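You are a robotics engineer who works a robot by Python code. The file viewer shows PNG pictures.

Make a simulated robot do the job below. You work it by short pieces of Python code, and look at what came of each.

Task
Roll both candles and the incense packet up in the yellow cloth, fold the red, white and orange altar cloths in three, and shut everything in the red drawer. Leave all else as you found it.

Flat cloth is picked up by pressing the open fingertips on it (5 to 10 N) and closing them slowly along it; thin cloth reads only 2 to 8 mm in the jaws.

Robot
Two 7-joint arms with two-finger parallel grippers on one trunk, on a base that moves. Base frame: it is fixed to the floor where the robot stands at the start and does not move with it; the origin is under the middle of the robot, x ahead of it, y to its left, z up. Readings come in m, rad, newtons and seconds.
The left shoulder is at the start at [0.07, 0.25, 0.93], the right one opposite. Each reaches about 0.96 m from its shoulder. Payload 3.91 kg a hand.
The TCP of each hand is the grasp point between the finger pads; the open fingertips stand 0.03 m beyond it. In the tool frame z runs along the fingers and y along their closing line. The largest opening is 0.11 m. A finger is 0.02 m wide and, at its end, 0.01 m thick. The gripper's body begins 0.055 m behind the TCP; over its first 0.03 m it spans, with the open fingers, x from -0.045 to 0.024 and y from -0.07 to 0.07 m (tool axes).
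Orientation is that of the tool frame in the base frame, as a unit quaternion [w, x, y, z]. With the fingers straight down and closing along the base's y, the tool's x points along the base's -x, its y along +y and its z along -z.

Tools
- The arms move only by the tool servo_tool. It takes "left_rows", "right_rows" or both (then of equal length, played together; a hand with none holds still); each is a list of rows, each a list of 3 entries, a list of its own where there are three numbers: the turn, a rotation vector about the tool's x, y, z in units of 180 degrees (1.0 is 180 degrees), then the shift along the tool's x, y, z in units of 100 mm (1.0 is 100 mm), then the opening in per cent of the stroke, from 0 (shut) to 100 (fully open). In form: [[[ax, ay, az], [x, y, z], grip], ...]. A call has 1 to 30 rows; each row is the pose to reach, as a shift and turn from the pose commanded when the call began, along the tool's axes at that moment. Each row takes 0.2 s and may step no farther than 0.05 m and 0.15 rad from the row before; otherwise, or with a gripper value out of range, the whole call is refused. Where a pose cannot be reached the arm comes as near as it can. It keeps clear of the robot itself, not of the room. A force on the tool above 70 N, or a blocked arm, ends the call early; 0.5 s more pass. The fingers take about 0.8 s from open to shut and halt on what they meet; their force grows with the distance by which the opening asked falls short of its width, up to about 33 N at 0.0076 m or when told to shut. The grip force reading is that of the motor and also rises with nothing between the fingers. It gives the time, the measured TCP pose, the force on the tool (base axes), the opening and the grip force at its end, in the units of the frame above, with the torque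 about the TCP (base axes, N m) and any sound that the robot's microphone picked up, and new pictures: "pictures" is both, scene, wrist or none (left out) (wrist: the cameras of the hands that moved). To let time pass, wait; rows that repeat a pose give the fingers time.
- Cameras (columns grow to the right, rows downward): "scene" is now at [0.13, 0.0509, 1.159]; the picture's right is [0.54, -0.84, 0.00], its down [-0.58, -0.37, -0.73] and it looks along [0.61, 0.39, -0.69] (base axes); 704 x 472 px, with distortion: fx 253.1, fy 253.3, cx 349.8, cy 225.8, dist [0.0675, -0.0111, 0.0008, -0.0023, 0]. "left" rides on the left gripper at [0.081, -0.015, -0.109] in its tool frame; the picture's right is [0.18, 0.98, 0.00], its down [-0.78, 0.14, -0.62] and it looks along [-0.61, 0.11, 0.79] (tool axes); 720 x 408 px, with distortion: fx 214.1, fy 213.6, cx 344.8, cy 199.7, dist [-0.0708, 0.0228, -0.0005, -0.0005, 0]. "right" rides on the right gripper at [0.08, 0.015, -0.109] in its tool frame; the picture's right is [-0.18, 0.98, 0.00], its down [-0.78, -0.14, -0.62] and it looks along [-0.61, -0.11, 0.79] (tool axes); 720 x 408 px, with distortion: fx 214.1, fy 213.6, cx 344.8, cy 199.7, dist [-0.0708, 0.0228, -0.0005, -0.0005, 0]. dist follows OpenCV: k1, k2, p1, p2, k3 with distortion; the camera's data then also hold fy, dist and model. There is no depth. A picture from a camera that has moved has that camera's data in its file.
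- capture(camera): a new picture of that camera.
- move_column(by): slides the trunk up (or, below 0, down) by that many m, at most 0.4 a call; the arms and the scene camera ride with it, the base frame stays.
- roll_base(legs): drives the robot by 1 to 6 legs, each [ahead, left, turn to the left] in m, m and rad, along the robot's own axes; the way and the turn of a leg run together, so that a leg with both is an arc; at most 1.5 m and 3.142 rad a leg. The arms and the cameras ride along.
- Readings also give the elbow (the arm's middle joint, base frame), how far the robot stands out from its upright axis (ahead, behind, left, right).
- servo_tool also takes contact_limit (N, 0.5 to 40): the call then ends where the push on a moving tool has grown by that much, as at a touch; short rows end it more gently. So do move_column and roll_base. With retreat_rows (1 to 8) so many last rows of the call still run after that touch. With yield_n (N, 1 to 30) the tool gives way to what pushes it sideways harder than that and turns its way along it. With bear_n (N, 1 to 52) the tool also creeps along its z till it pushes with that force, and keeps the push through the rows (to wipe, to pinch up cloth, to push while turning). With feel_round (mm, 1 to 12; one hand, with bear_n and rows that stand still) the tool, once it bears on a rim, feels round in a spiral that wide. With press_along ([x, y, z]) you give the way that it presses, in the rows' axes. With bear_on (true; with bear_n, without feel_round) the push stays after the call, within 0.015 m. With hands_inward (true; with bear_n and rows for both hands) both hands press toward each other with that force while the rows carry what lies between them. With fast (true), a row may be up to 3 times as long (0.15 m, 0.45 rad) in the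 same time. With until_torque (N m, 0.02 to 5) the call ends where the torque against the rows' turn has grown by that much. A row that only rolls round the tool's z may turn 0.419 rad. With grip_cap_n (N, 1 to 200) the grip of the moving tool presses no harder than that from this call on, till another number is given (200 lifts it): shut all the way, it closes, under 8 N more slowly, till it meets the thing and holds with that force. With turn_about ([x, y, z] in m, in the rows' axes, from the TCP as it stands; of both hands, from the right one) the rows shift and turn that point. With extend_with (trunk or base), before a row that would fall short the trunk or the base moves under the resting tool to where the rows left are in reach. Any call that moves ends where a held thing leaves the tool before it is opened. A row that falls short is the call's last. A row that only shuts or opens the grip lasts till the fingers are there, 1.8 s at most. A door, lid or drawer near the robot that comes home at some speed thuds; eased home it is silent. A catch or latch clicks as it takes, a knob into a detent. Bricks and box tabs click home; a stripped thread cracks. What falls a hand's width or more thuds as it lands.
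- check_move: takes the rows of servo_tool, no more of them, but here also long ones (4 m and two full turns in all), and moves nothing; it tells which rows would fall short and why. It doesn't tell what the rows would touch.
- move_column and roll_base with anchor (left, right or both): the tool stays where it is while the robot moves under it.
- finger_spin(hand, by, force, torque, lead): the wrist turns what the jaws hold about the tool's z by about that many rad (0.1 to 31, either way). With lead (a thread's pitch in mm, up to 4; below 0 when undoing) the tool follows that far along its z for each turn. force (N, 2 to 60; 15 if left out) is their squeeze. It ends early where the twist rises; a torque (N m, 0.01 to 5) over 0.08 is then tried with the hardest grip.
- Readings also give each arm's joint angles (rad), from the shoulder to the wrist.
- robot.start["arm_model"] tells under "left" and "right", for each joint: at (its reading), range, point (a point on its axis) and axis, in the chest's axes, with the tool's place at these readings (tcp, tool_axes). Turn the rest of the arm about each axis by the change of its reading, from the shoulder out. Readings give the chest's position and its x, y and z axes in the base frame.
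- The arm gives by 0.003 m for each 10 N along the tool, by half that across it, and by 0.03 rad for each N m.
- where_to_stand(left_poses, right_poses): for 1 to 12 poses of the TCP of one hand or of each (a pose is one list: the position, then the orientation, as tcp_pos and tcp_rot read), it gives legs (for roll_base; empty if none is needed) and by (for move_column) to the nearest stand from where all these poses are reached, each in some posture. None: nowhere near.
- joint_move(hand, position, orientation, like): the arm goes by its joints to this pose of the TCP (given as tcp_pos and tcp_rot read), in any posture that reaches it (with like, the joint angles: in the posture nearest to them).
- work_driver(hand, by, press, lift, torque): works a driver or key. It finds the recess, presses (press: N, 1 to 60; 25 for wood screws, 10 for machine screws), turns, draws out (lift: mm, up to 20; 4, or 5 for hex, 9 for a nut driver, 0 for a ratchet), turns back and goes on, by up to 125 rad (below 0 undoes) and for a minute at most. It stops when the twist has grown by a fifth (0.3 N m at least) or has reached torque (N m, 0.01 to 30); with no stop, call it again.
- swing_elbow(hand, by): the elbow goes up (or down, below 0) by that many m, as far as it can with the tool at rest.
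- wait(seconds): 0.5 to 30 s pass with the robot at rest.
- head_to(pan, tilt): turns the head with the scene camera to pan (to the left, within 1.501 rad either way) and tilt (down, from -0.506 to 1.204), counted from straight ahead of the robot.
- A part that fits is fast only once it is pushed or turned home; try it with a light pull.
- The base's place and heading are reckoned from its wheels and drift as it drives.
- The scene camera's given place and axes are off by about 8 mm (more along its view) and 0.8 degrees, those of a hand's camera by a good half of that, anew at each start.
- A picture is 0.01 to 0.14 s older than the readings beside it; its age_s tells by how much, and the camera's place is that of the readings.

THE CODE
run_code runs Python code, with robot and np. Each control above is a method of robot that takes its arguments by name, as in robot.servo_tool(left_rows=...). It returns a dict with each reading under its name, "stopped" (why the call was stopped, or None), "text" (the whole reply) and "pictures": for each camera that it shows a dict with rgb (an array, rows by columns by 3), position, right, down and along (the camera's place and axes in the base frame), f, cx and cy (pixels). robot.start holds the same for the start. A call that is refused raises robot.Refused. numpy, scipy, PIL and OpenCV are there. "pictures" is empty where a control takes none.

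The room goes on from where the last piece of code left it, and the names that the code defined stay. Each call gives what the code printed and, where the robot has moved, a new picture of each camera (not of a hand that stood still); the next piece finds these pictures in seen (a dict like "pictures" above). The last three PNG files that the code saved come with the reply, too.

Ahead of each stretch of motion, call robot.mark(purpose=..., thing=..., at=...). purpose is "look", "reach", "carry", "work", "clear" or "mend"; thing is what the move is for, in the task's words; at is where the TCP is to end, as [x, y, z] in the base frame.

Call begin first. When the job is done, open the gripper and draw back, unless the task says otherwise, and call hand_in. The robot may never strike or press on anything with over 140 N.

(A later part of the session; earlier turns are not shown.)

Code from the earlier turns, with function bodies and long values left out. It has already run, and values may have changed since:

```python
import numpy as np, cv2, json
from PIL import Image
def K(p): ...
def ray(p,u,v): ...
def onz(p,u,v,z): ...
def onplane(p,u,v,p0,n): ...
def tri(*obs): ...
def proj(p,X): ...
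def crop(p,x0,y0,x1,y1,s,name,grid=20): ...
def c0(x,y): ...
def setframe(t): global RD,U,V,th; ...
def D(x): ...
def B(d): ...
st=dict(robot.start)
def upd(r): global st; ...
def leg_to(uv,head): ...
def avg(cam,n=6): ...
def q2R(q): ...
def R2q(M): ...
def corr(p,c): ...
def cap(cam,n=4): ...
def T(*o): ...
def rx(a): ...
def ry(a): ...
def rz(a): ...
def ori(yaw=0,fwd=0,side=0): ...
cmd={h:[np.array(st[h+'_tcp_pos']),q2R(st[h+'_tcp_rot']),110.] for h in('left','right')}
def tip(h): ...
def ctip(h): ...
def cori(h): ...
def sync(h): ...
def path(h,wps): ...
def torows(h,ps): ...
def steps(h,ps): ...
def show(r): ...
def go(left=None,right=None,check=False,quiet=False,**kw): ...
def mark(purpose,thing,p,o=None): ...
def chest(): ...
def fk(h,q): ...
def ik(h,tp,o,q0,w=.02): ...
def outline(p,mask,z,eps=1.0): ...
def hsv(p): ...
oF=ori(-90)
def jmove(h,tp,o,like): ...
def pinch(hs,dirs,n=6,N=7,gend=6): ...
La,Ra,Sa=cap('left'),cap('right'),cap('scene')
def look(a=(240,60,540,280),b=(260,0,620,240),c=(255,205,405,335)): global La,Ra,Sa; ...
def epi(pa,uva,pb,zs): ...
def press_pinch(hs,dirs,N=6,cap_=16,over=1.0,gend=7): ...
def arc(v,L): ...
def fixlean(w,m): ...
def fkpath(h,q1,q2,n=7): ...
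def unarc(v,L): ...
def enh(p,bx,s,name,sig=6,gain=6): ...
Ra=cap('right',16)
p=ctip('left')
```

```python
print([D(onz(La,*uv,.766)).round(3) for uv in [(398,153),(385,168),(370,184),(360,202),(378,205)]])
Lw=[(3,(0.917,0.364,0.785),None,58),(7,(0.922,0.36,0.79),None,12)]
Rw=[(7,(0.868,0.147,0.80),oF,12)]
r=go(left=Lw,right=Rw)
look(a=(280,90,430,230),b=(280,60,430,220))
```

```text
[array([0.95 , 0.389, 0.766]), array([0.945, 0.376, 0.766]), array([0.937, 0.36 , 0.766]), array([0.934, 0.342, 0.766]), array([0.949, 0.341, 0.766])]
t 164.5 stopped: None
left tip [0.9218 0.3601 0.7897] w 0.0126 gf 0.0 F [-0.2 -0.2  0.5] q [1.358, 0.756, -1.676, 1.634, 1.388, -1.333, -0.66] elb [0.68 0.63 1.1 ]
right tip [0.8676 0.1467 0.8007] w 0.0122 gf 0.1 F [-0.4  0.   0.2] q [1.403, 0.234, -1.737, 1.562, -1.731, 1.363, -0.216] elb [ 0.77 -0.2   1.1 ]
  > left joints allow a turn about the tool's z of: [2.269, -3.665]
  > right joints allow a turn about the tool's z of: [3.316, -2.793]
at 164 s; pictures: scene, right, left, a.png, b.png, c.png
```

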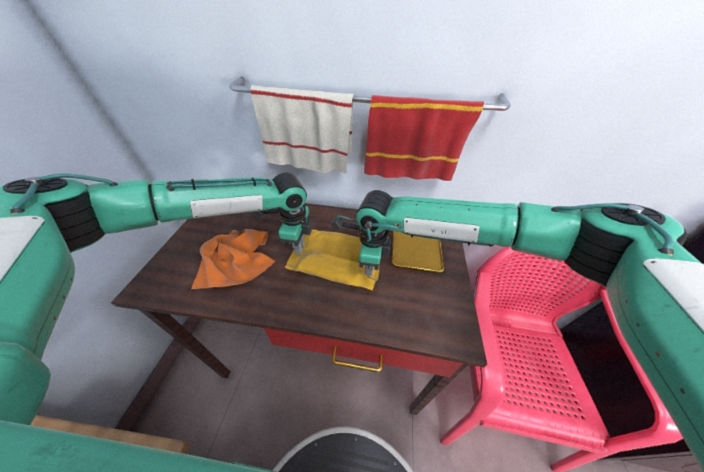

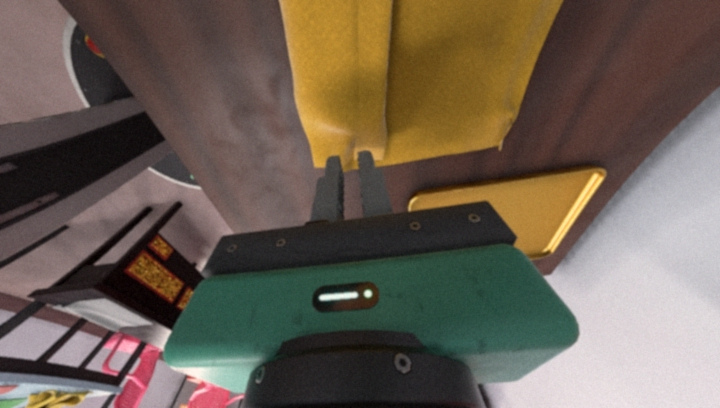

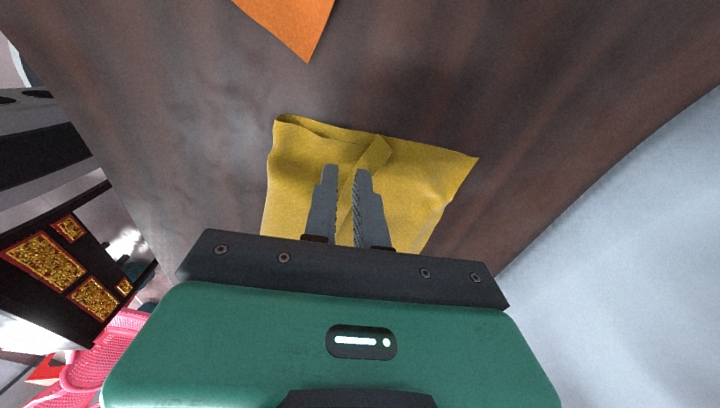

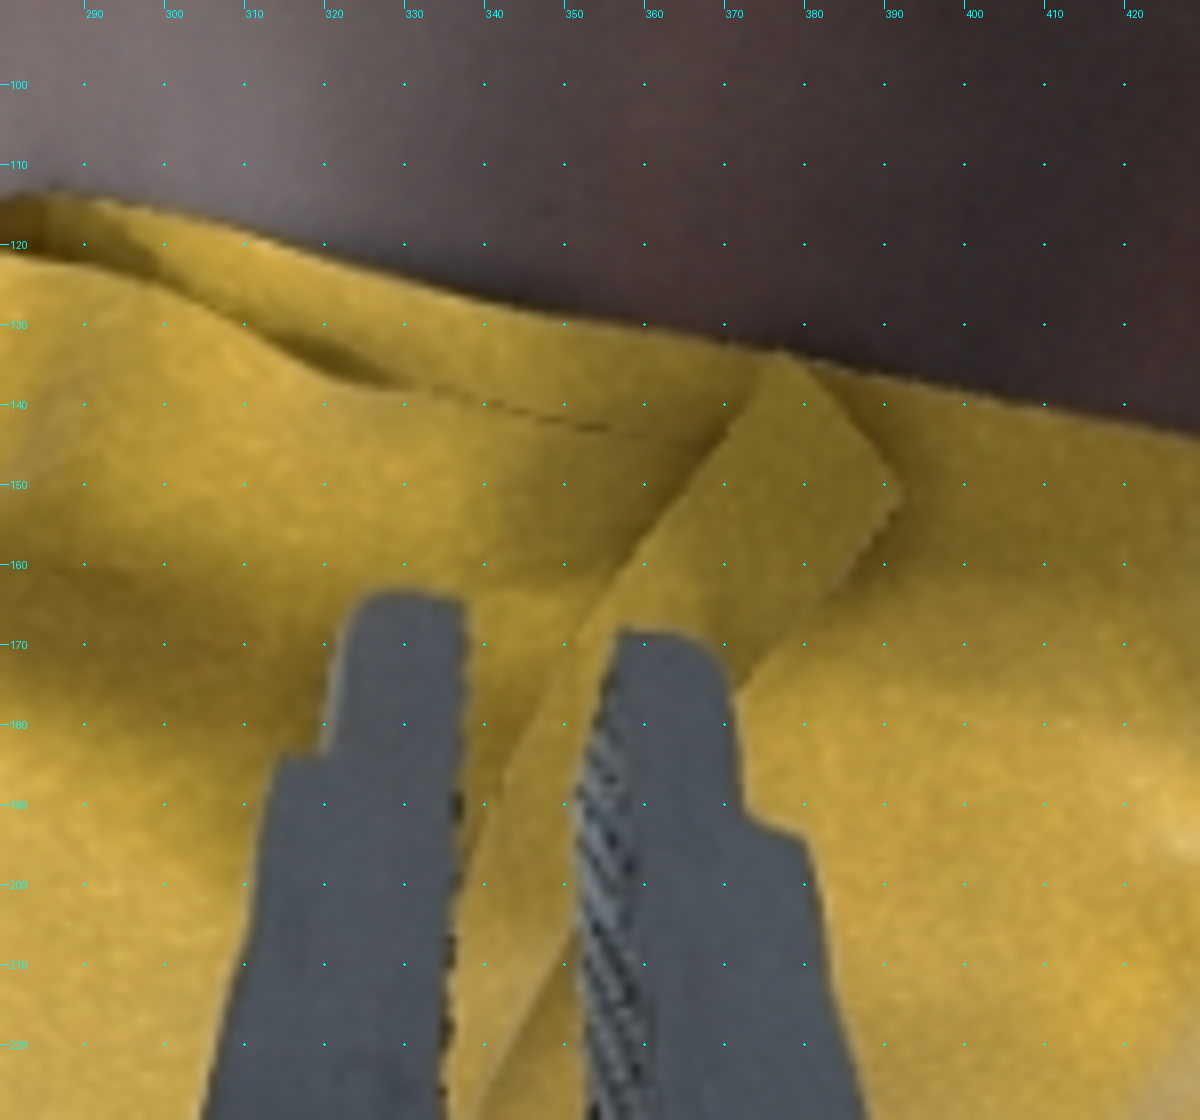

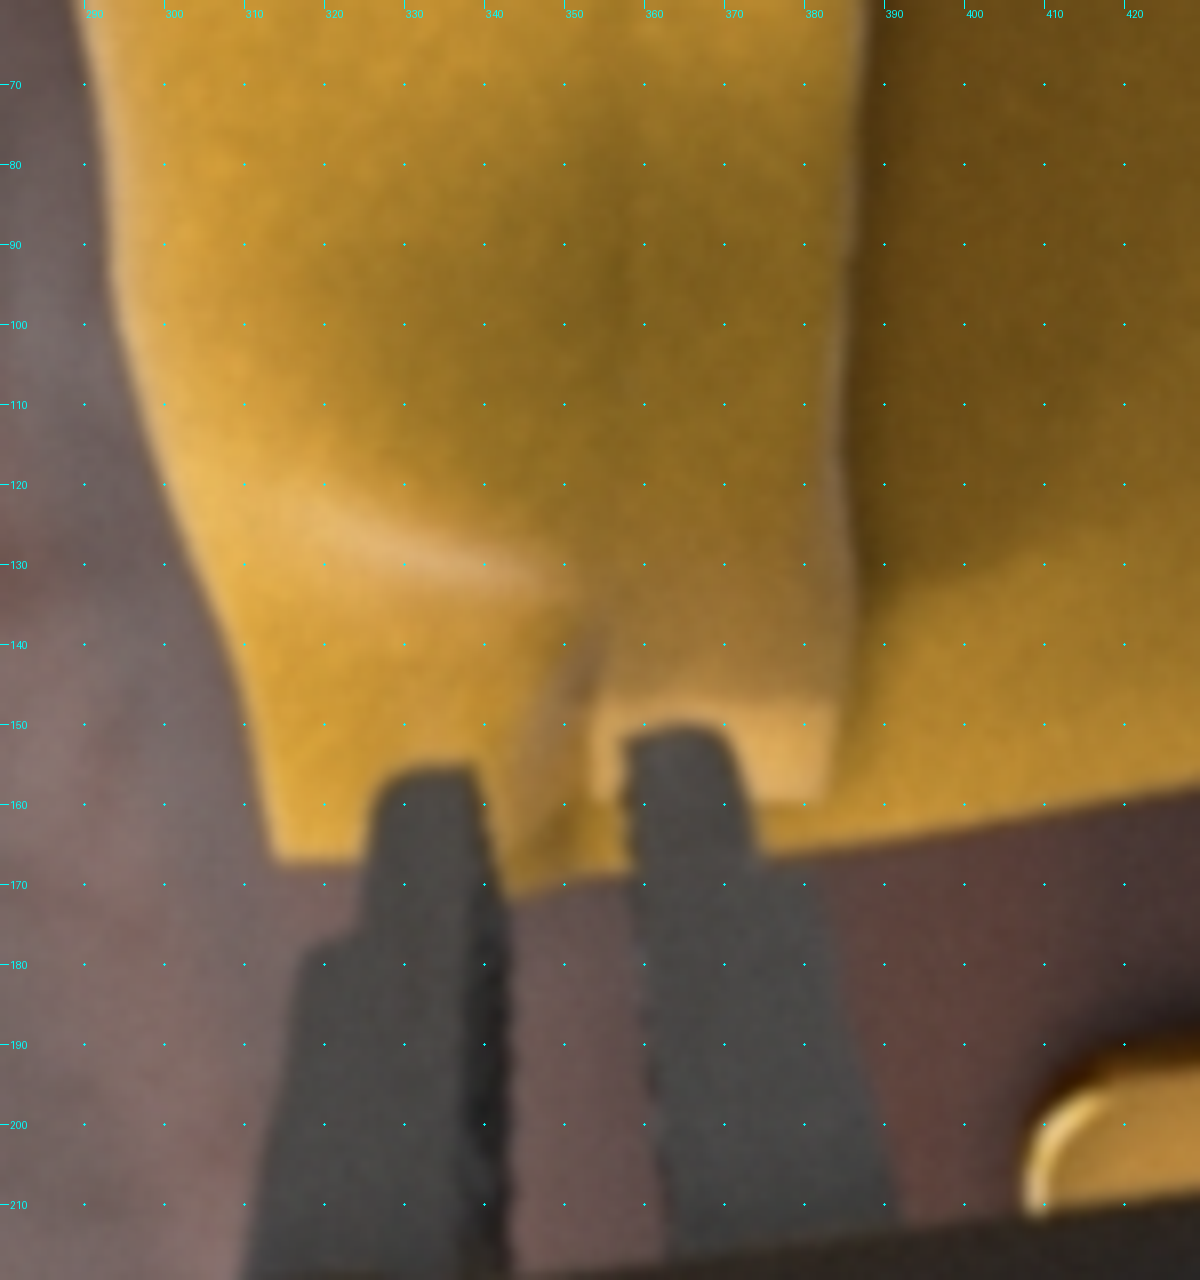

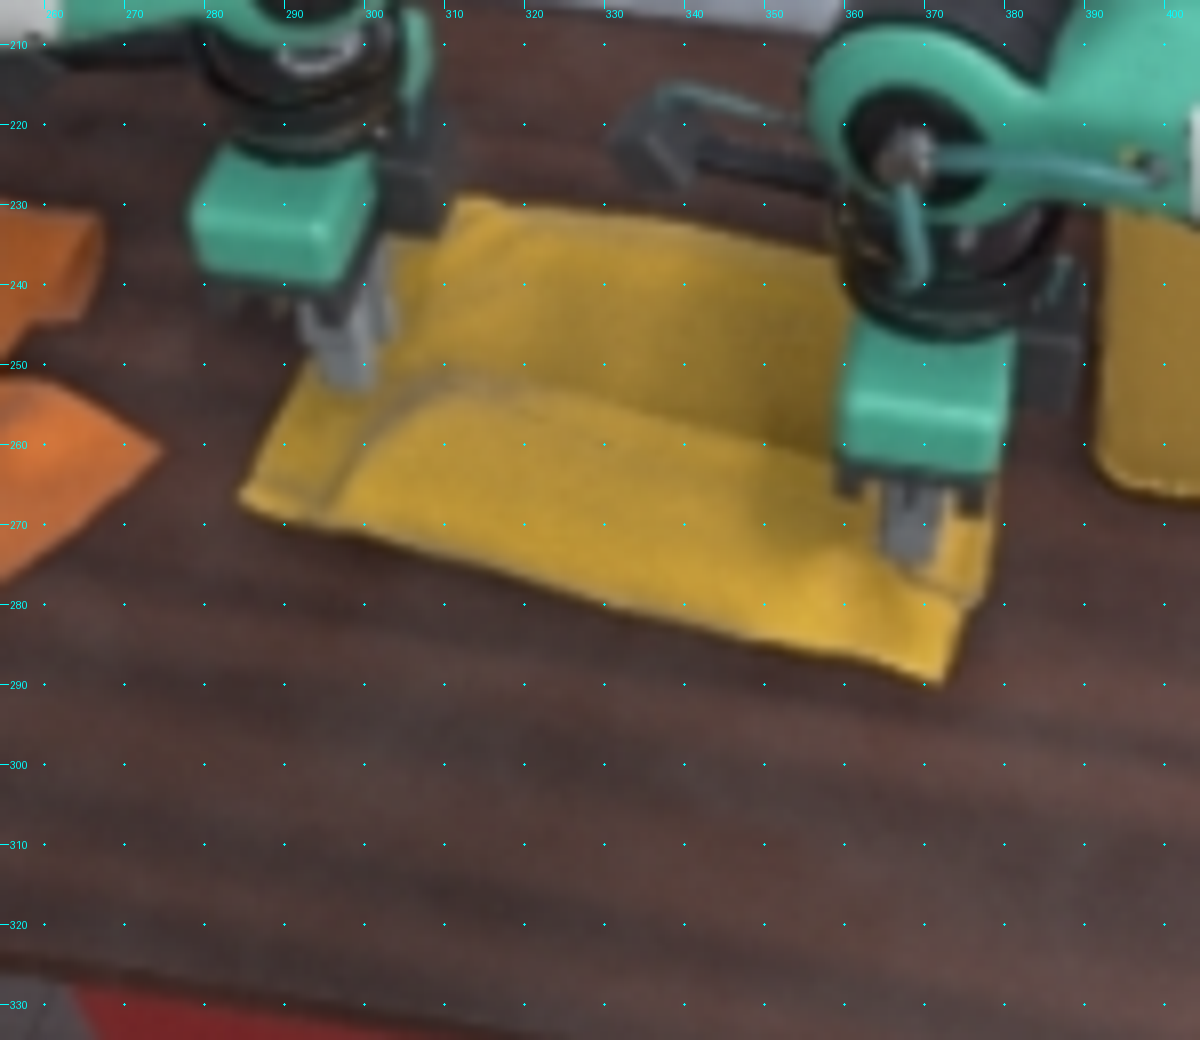

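```python
import inspect
print(tip('left'),tip('right'),cmd)
look(a=(0,0,720,408),b=(0,0,720,408),c=(0,0,704,472))
```

```text
[0.9218 0.3601 0.7897] [0.8676 0.1467 0.8007] {'left': [array([0.7752, 0.6154, 0.82  ]), array([[-0.2896,  0.9572,  0.    ],
       [ 0.9572,  0.2896,  0.    ],
       [ 0.    ,  0.    , -1.    ]]), 12.0], 'right': [array([0.7863, 0.396 , 0.83  ]), array([[-0.2943,  0.9557,  0.    ],
       [ 0.9557,  0.2943, -0.    ],
       [-0.    ,  0.    , -1.    ]]), 12.0]}
at 164 s; pictures: a.png, b.png, c.png
```

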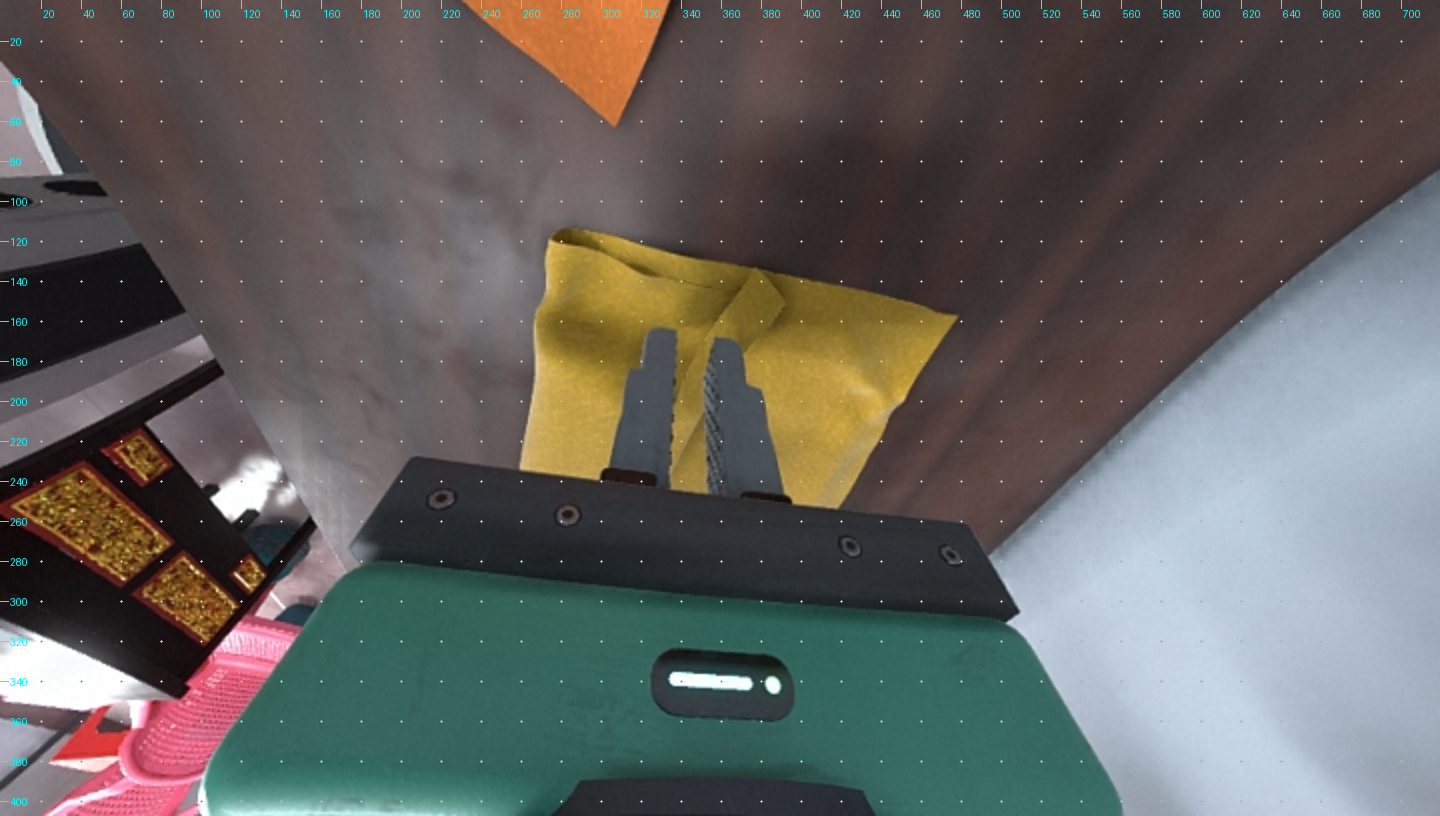

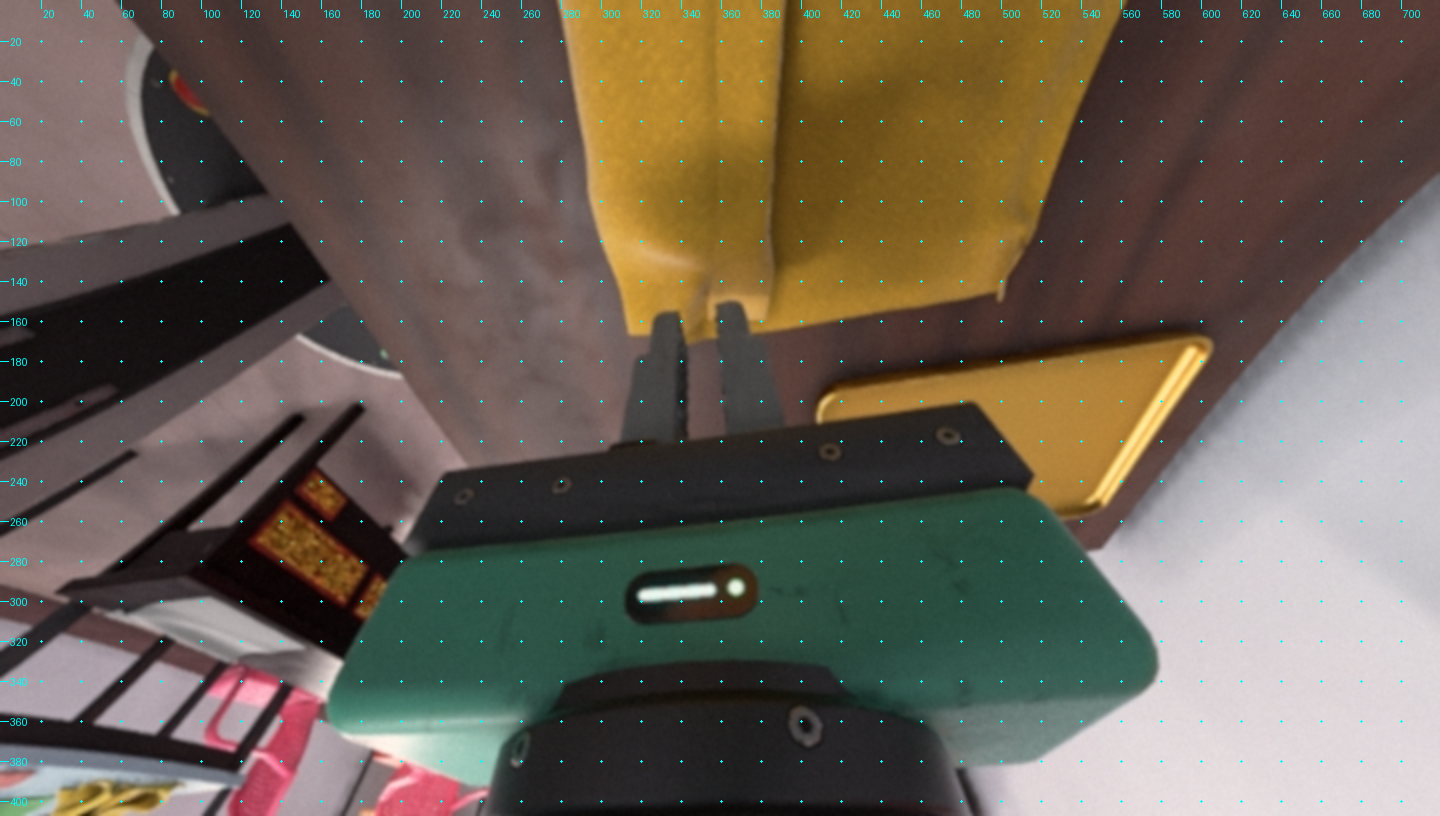

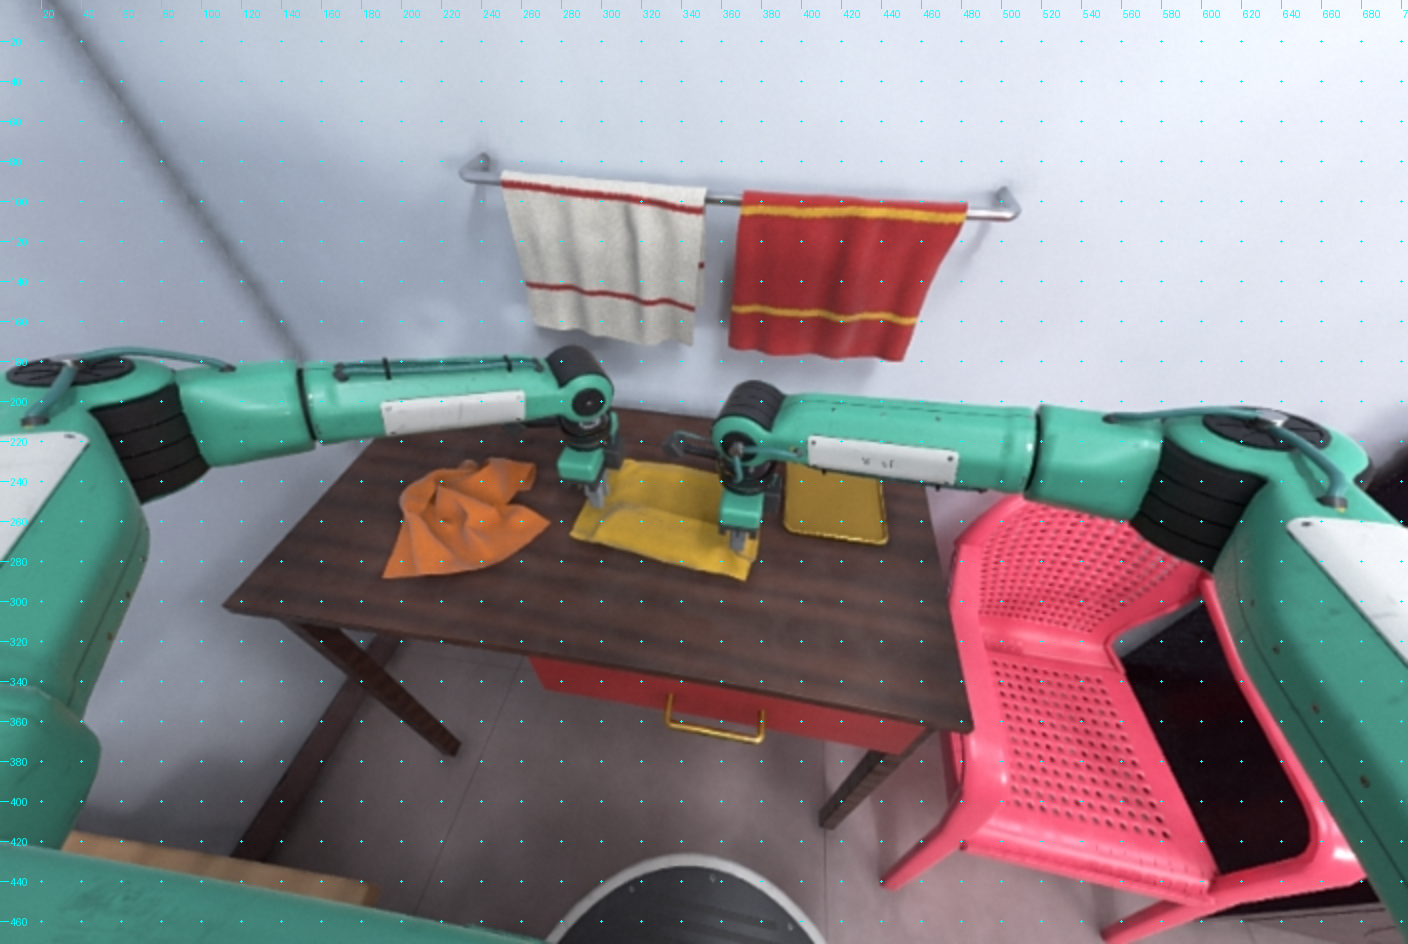

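```python
look(a=(250,100,490,260),b=(270,0,570,190),c=(270,215,400,300))
print(st['text'] if 'text' in st else st)
```

```text
t: 164.5
left_tcp_pos: [0.775, 0.6153, 0.8197]
left_tcp_rot: [-0.002, 0.596, 0.803, 0.002]
left_force: [-0.1, -0.2, 0.5]
left_ft_torque: [0.02, -0.01, 0.0]
left_grip_width: 0.0126
left_finger_force: 0.0
left_joint angles: [1.358, 0.756, -1.676, 1.634, 1.388, -1.333, -0.66]
left_elbow: [0.4659, 0.802, 1.1039]
right_tcp_pos: [0.7863, 0.3955, 0.8307]
right_tcp_rot: [-0.004, 0.594, 0.804, -0.002]
right_force: [-0.4, -0.1, 0.2]
right_ft_torque: [0.02, -0.04, 0.0]
right_grip_width: 0.0122
right_finger_force: 0.1
right_joint angles: [1.403, 0.234, -1.737, 1.562, -1.731, 1.363, -0.216]
right_elbow: [0.7938, 0.0308, 1.1012]
left joints allow a turn about the tool's z of: [2.269, -3.665]
right joints allow a turn about the tool's z of: [3.316, -2.793]
trunk travel left (down, up): [-0.605, 0.335]
robot x, y, heading: [0.2651, 0.2073, 0.295]
stands out: [0.66, 0.29, 0.59, 0.39]
chest position: [0.2672, 0.2102, 1.17]
chest axes: [[0.9571, 0.2897, -0.0044], [-0.2897, 0.9571, -0.001], [0.0039, 0.0022, 1.0]]
head pan, tilt: [0.152, 0.798]
at 164 s; pictures: a.png, b.png, c.png
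```

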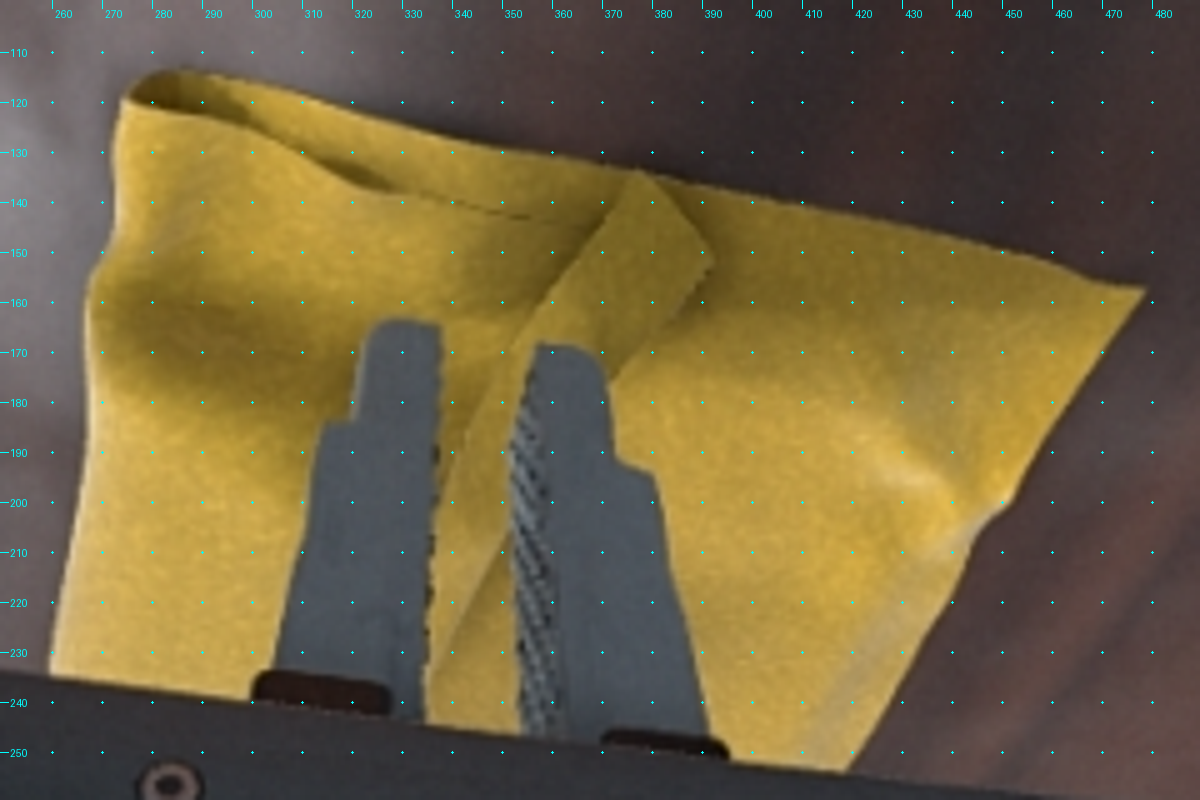

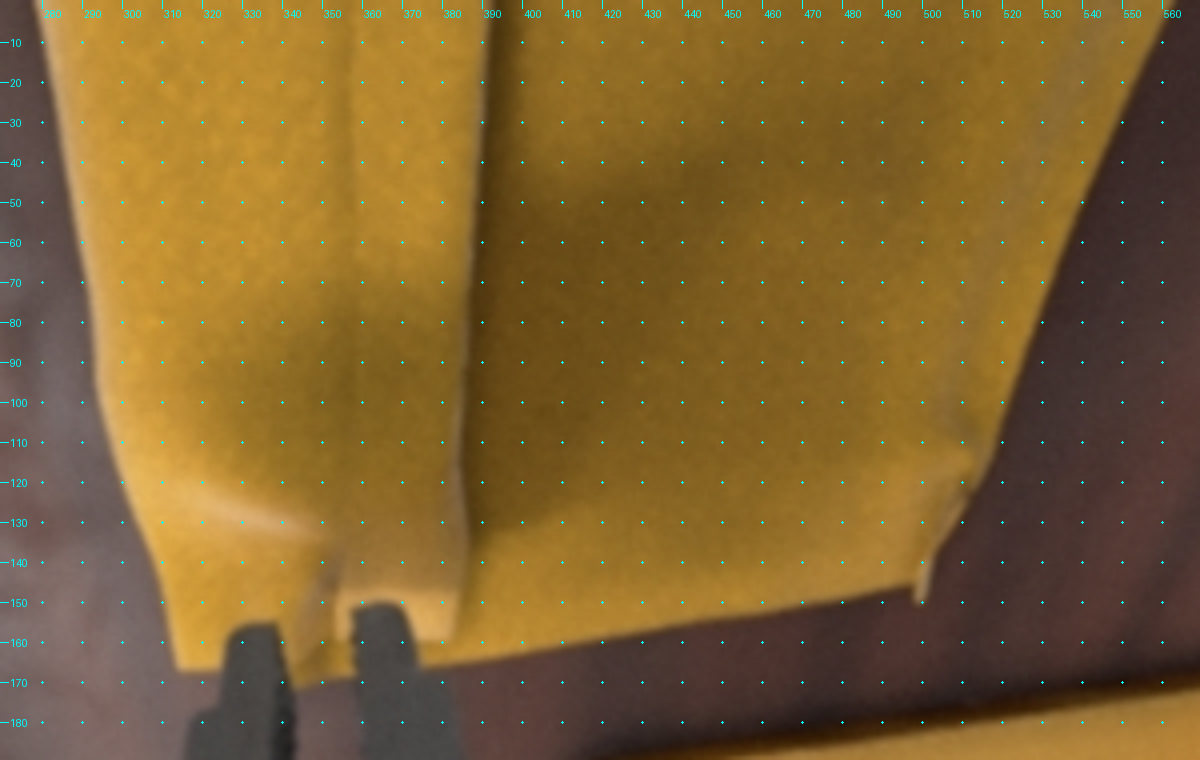

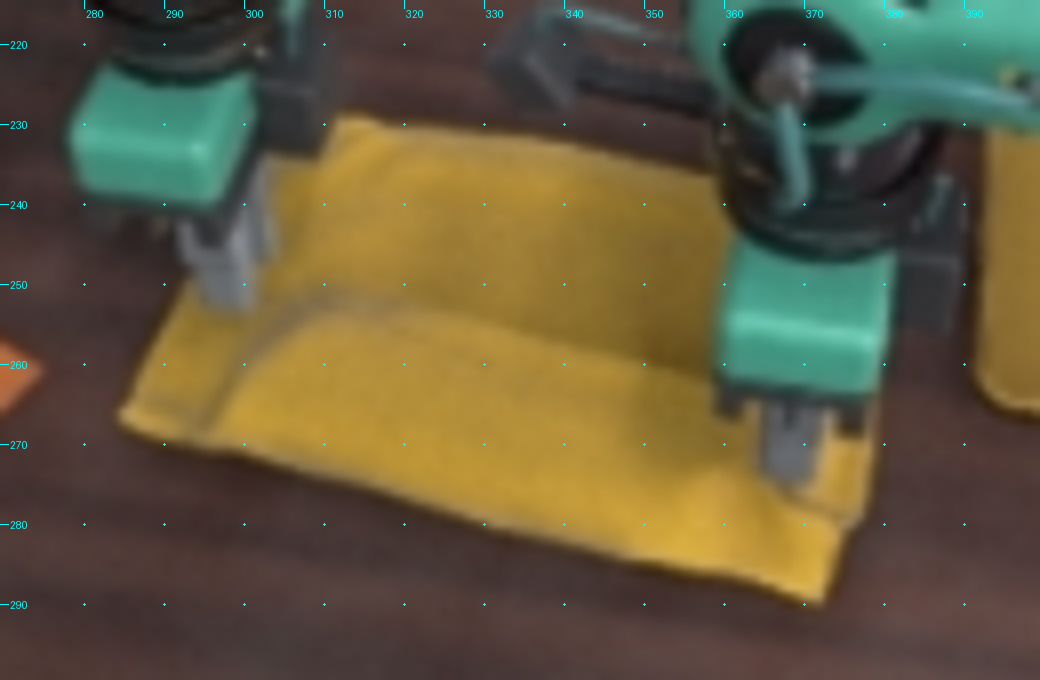

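```python
def dz(p,u,v,z): return D(onz(p,u,v,z)).round(4)
print('left far edge',[dz(La,*a,.762) for a in [(478,157),(463,178),(451,199),(440,215),(419,253)]])
print('right far edge',[dz(Ra,*a,.762) for a in [(499,146),(512,125),(520,100),(535,60),(548,30),(562,2)]])
print('near fold L',[dz(La,*a,.772) for a in [(273,120),(267,160),(266,190),(260,232)]])
print('near fold R',[dz(Ra,*a,.772) for a in [(313,166),(294,100),(290,60),(280,2)]])
print('cuff fold R',[dz(Ra,*a,.782) for a in [(385,125),(386,90),(388,50),(391,2)]])
print('cuff edge R',[dz(Ra,*a,.785) for a in [(355,125),(357,90),(357,50),(357,2)]])
print('side edges L',[dz(La,*a,.762) for a in [(285,113),(340,128),(420,143)]],'R',[dz(Ra,*a,.762) for a in [(345,171),(400,162),(460,153)]])
print('scene far',[dz(Sa,*a,.762) for a in [(312,229.5),(330,231),(345,233.5),(358,236.5)]])
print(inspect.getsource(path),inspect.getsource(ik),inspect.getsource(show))
```

```text
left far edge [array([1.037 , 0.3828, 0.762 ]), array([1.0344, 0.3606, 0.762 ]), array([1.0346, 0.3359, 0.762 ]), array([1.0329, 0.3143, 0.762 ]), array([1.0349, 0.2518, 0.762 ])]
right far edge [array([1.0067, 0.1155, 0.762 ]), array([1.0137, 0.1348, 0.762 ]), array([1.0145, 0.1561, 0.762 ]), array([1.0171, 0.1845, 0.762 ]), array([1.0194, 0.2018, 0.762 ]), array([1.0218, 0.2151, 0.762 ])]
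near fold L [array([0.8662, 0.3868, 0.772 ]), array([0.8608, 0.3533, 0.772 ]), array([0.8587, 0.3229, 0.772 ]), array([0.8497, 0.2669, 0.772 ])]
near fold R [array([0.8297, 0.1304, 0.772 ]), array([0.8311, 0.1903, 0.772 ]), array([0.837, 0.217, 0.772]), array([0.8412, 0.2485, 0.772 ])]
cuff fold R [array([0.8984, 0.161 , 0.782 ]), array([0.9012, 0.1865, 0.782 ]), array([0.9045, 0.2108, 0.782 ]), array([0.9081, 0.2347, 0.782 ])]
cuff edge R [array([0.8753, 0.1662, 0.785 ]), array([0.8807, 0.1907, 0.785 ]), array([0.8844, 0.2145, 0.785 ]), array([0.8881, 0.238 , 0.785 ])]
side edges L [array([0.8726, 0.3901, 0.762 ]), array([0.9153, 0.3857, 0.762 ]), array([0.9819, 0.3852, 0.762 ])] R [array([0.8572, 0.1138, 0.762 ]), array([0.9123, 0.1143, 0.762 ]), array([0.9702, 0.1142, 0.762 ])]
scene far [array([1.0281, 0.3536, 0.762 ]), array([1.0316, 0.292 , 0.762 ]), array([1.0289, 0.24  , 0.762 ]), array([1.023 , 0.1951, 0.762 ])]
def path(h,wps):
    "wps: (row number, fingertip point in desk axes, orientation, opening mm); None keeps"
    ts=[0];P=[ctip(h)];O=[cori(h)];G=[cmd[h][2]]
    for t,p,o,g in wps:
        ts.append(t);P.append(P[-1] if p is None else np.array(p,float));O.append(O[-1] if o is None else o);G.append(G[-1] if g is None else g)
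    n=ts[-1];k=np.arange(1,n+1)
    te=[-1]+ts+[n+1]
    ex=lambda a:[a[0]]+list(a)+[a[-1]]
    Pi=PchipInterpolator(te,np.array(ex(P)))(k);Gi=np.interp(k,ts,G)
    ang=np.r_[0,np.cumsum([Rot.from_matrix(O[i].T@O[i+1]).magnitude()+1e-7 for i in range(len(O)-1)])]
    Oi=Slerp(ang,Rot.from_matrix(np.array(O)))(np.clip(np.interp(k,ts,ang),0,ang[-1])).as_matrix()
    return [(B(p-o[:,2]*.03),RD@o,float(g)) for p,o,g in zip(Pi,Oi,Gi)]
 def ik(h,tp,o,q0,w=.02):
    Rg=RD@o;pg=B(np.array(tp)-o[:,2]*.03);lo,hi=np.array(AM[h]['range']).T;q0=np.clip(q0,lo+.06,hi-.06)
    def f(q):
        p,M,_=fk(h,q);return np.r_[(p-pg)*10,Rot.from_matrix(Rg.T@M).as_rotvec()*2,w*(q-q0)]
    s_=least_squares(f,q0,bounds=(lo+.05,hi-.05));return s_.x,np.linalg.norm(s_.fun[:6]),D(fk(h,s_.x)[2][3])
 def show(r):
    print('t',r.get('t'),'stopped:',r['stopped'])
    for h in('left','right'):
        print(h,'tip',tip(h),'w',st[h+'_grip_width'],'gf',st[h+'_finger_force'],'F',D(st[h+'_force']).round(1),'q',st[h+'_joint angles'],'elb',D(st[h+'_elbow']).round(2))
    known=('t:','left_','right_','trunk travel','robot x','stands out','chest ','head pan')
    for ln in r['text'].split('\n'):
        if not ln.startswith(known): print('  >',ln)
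at 164 s; pictures: none, as the robot has not moved
```

```python
oE=ori(-87)
print('closing dir',oE[:,1].round(3))
pl=np.array([1.027,.345,.778]);pr=np.array([1.009,.160,.777])
mark('reach','yellow cloth',pl,oE)
r=go(left=[(3,[.985,.351,.802],None,20),(6,pl,oE,25)],right=[(3,[.95,.153,.807],None,20),(6,pr,oE,25)])
look(a=(270,100,430,220),b=(280,90,440,210),c=None)
```

```text
closing dir [0.999 0.052 0.   ]
t 166.1 stopped: None
left tip [1.0269 0.3448 0.778 ] w 0.0255 gf 0.0 F [ 0.2 -0.2  0.6] q [1.356, 0.527, -1.646, 1.187, 1.454, -1.335, -0.831] elb [0.73 0.55 1.09]
right tip [1.0089 0.1607 0.7768] w 0.0233 gf 0.0 F [-0.2  0.1  0.4] q [1.367, 0.012, -1.698, 0.918, -1.656, 1.342, -0.702] elb [ 0.77 -0.12  1.08]
  > left joints allow a turn about the tool's z of: [2.094, -3.84]
  > right joints allow a turn about the tool's z of: [3.665, -2.269]
at 166 s; pictures: scene, right, left, a.png, b.png
```

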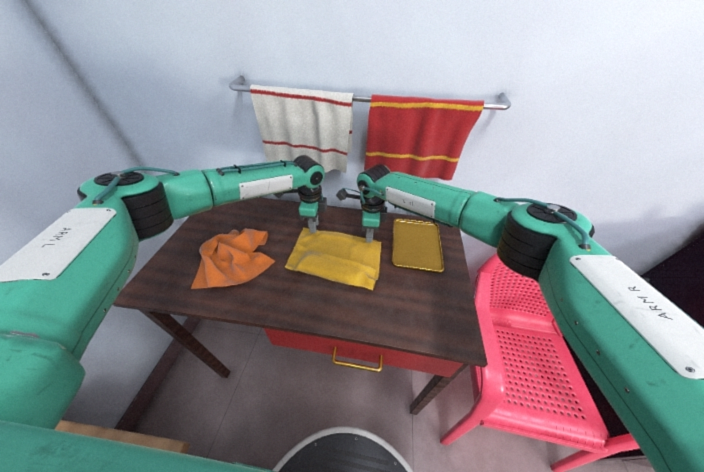

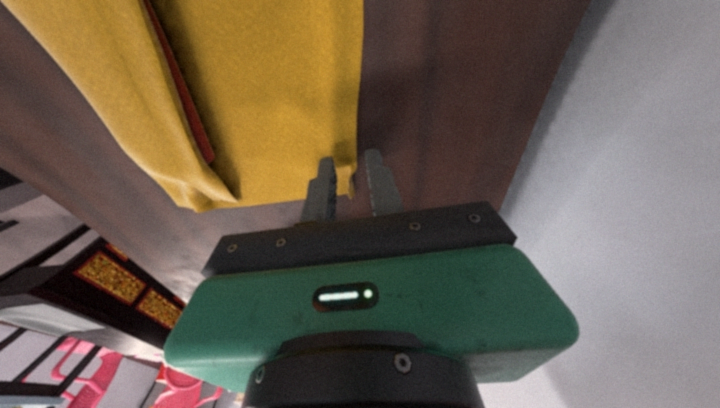

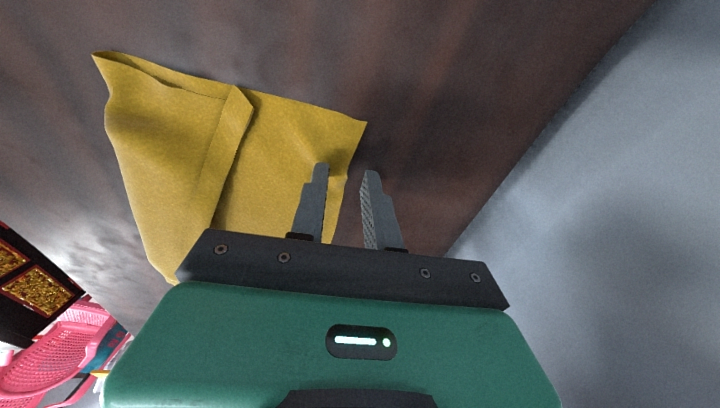

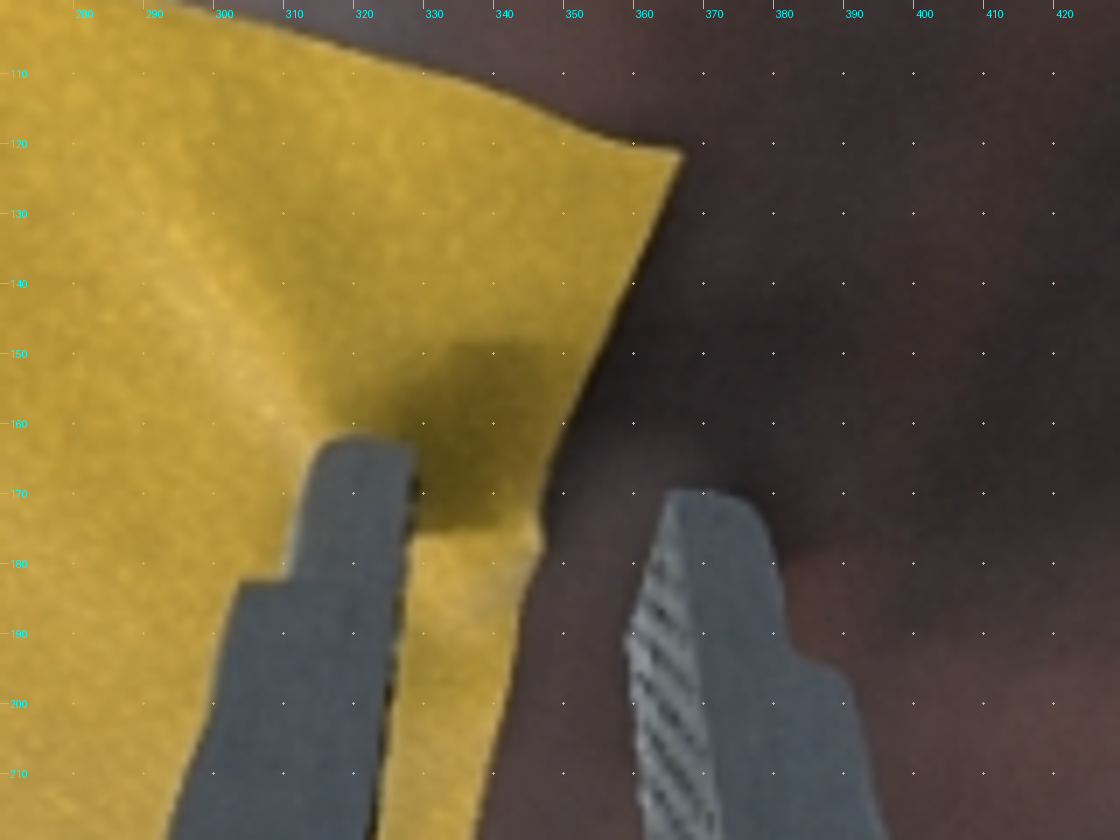

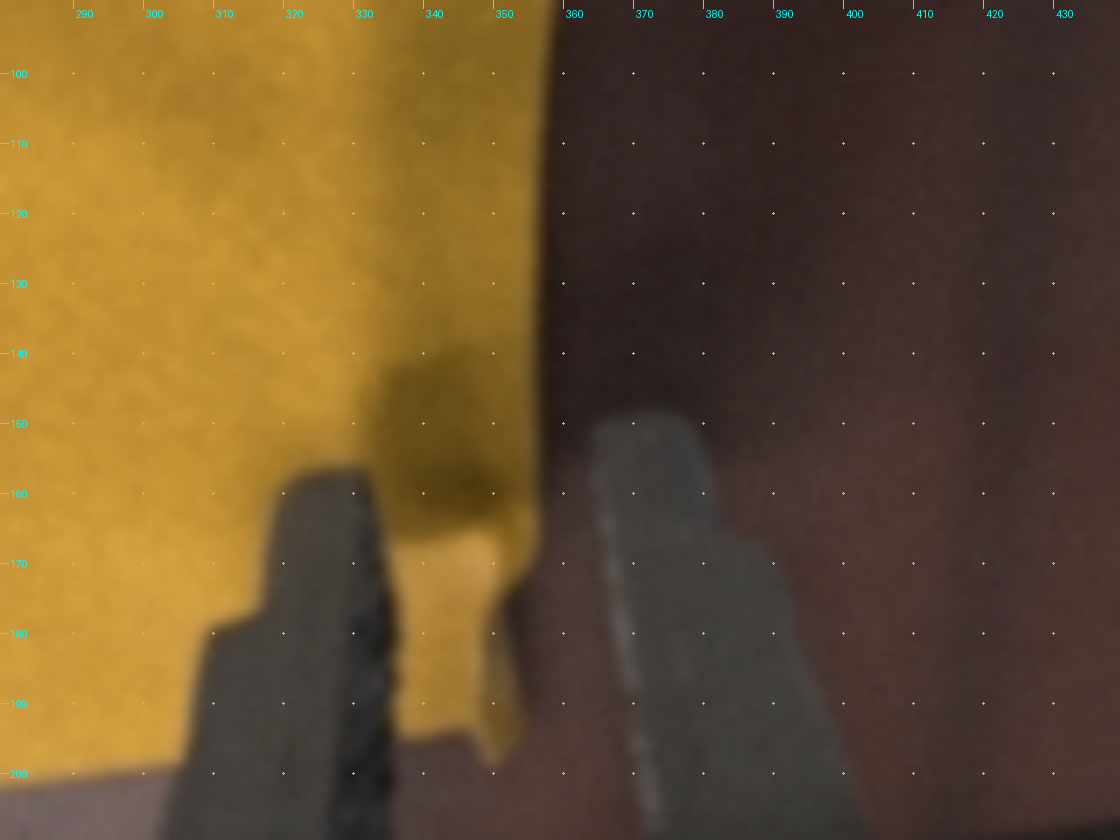

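```python
pl=np.array([1.0255,.345,.7655]);pr=np.array([1.009,.160,.764])
mark('reach','yellow cloth',pl,oE)
r=go(left=[(2,pl,None,None)],right=[(2,pr,None,None)],quiet=True)
dn=-oE[:,1]
r=press_pinch(['left','right'],[dn,dn],N=5,cap_=14,over=.8)
look(a=(270,100,430,220),b=(280,90,440,210),c=None)
```

```text
t 169.5 stopped: None
left tip [1.019  0.3449 0.7649] w 0.0019 gf 14.3 F [-0.3  0.4  4.7] q [1.332, 0.536, -1.644, 1.203, 1.438, -1.318, -0.819] elb [0.73 0.56 1.08]
right tip [1.0021 0.1602 0.7611] w 0.0022 gf 13.7 F [-0.4 -0.1  4.5] q [1.346, 0.019, -1.709, 0.935, -1.672, 1.316, -0.684] elb [ 0.77 -0.12  1.08]
  > left joints allow a turn about the tool's z of: [2.094, -3.84]
  > right joints allow a turn about the tool's z of: [3.665, -2.269]
at 170 s; pictures: scene, right, left, a.png, b.png
```

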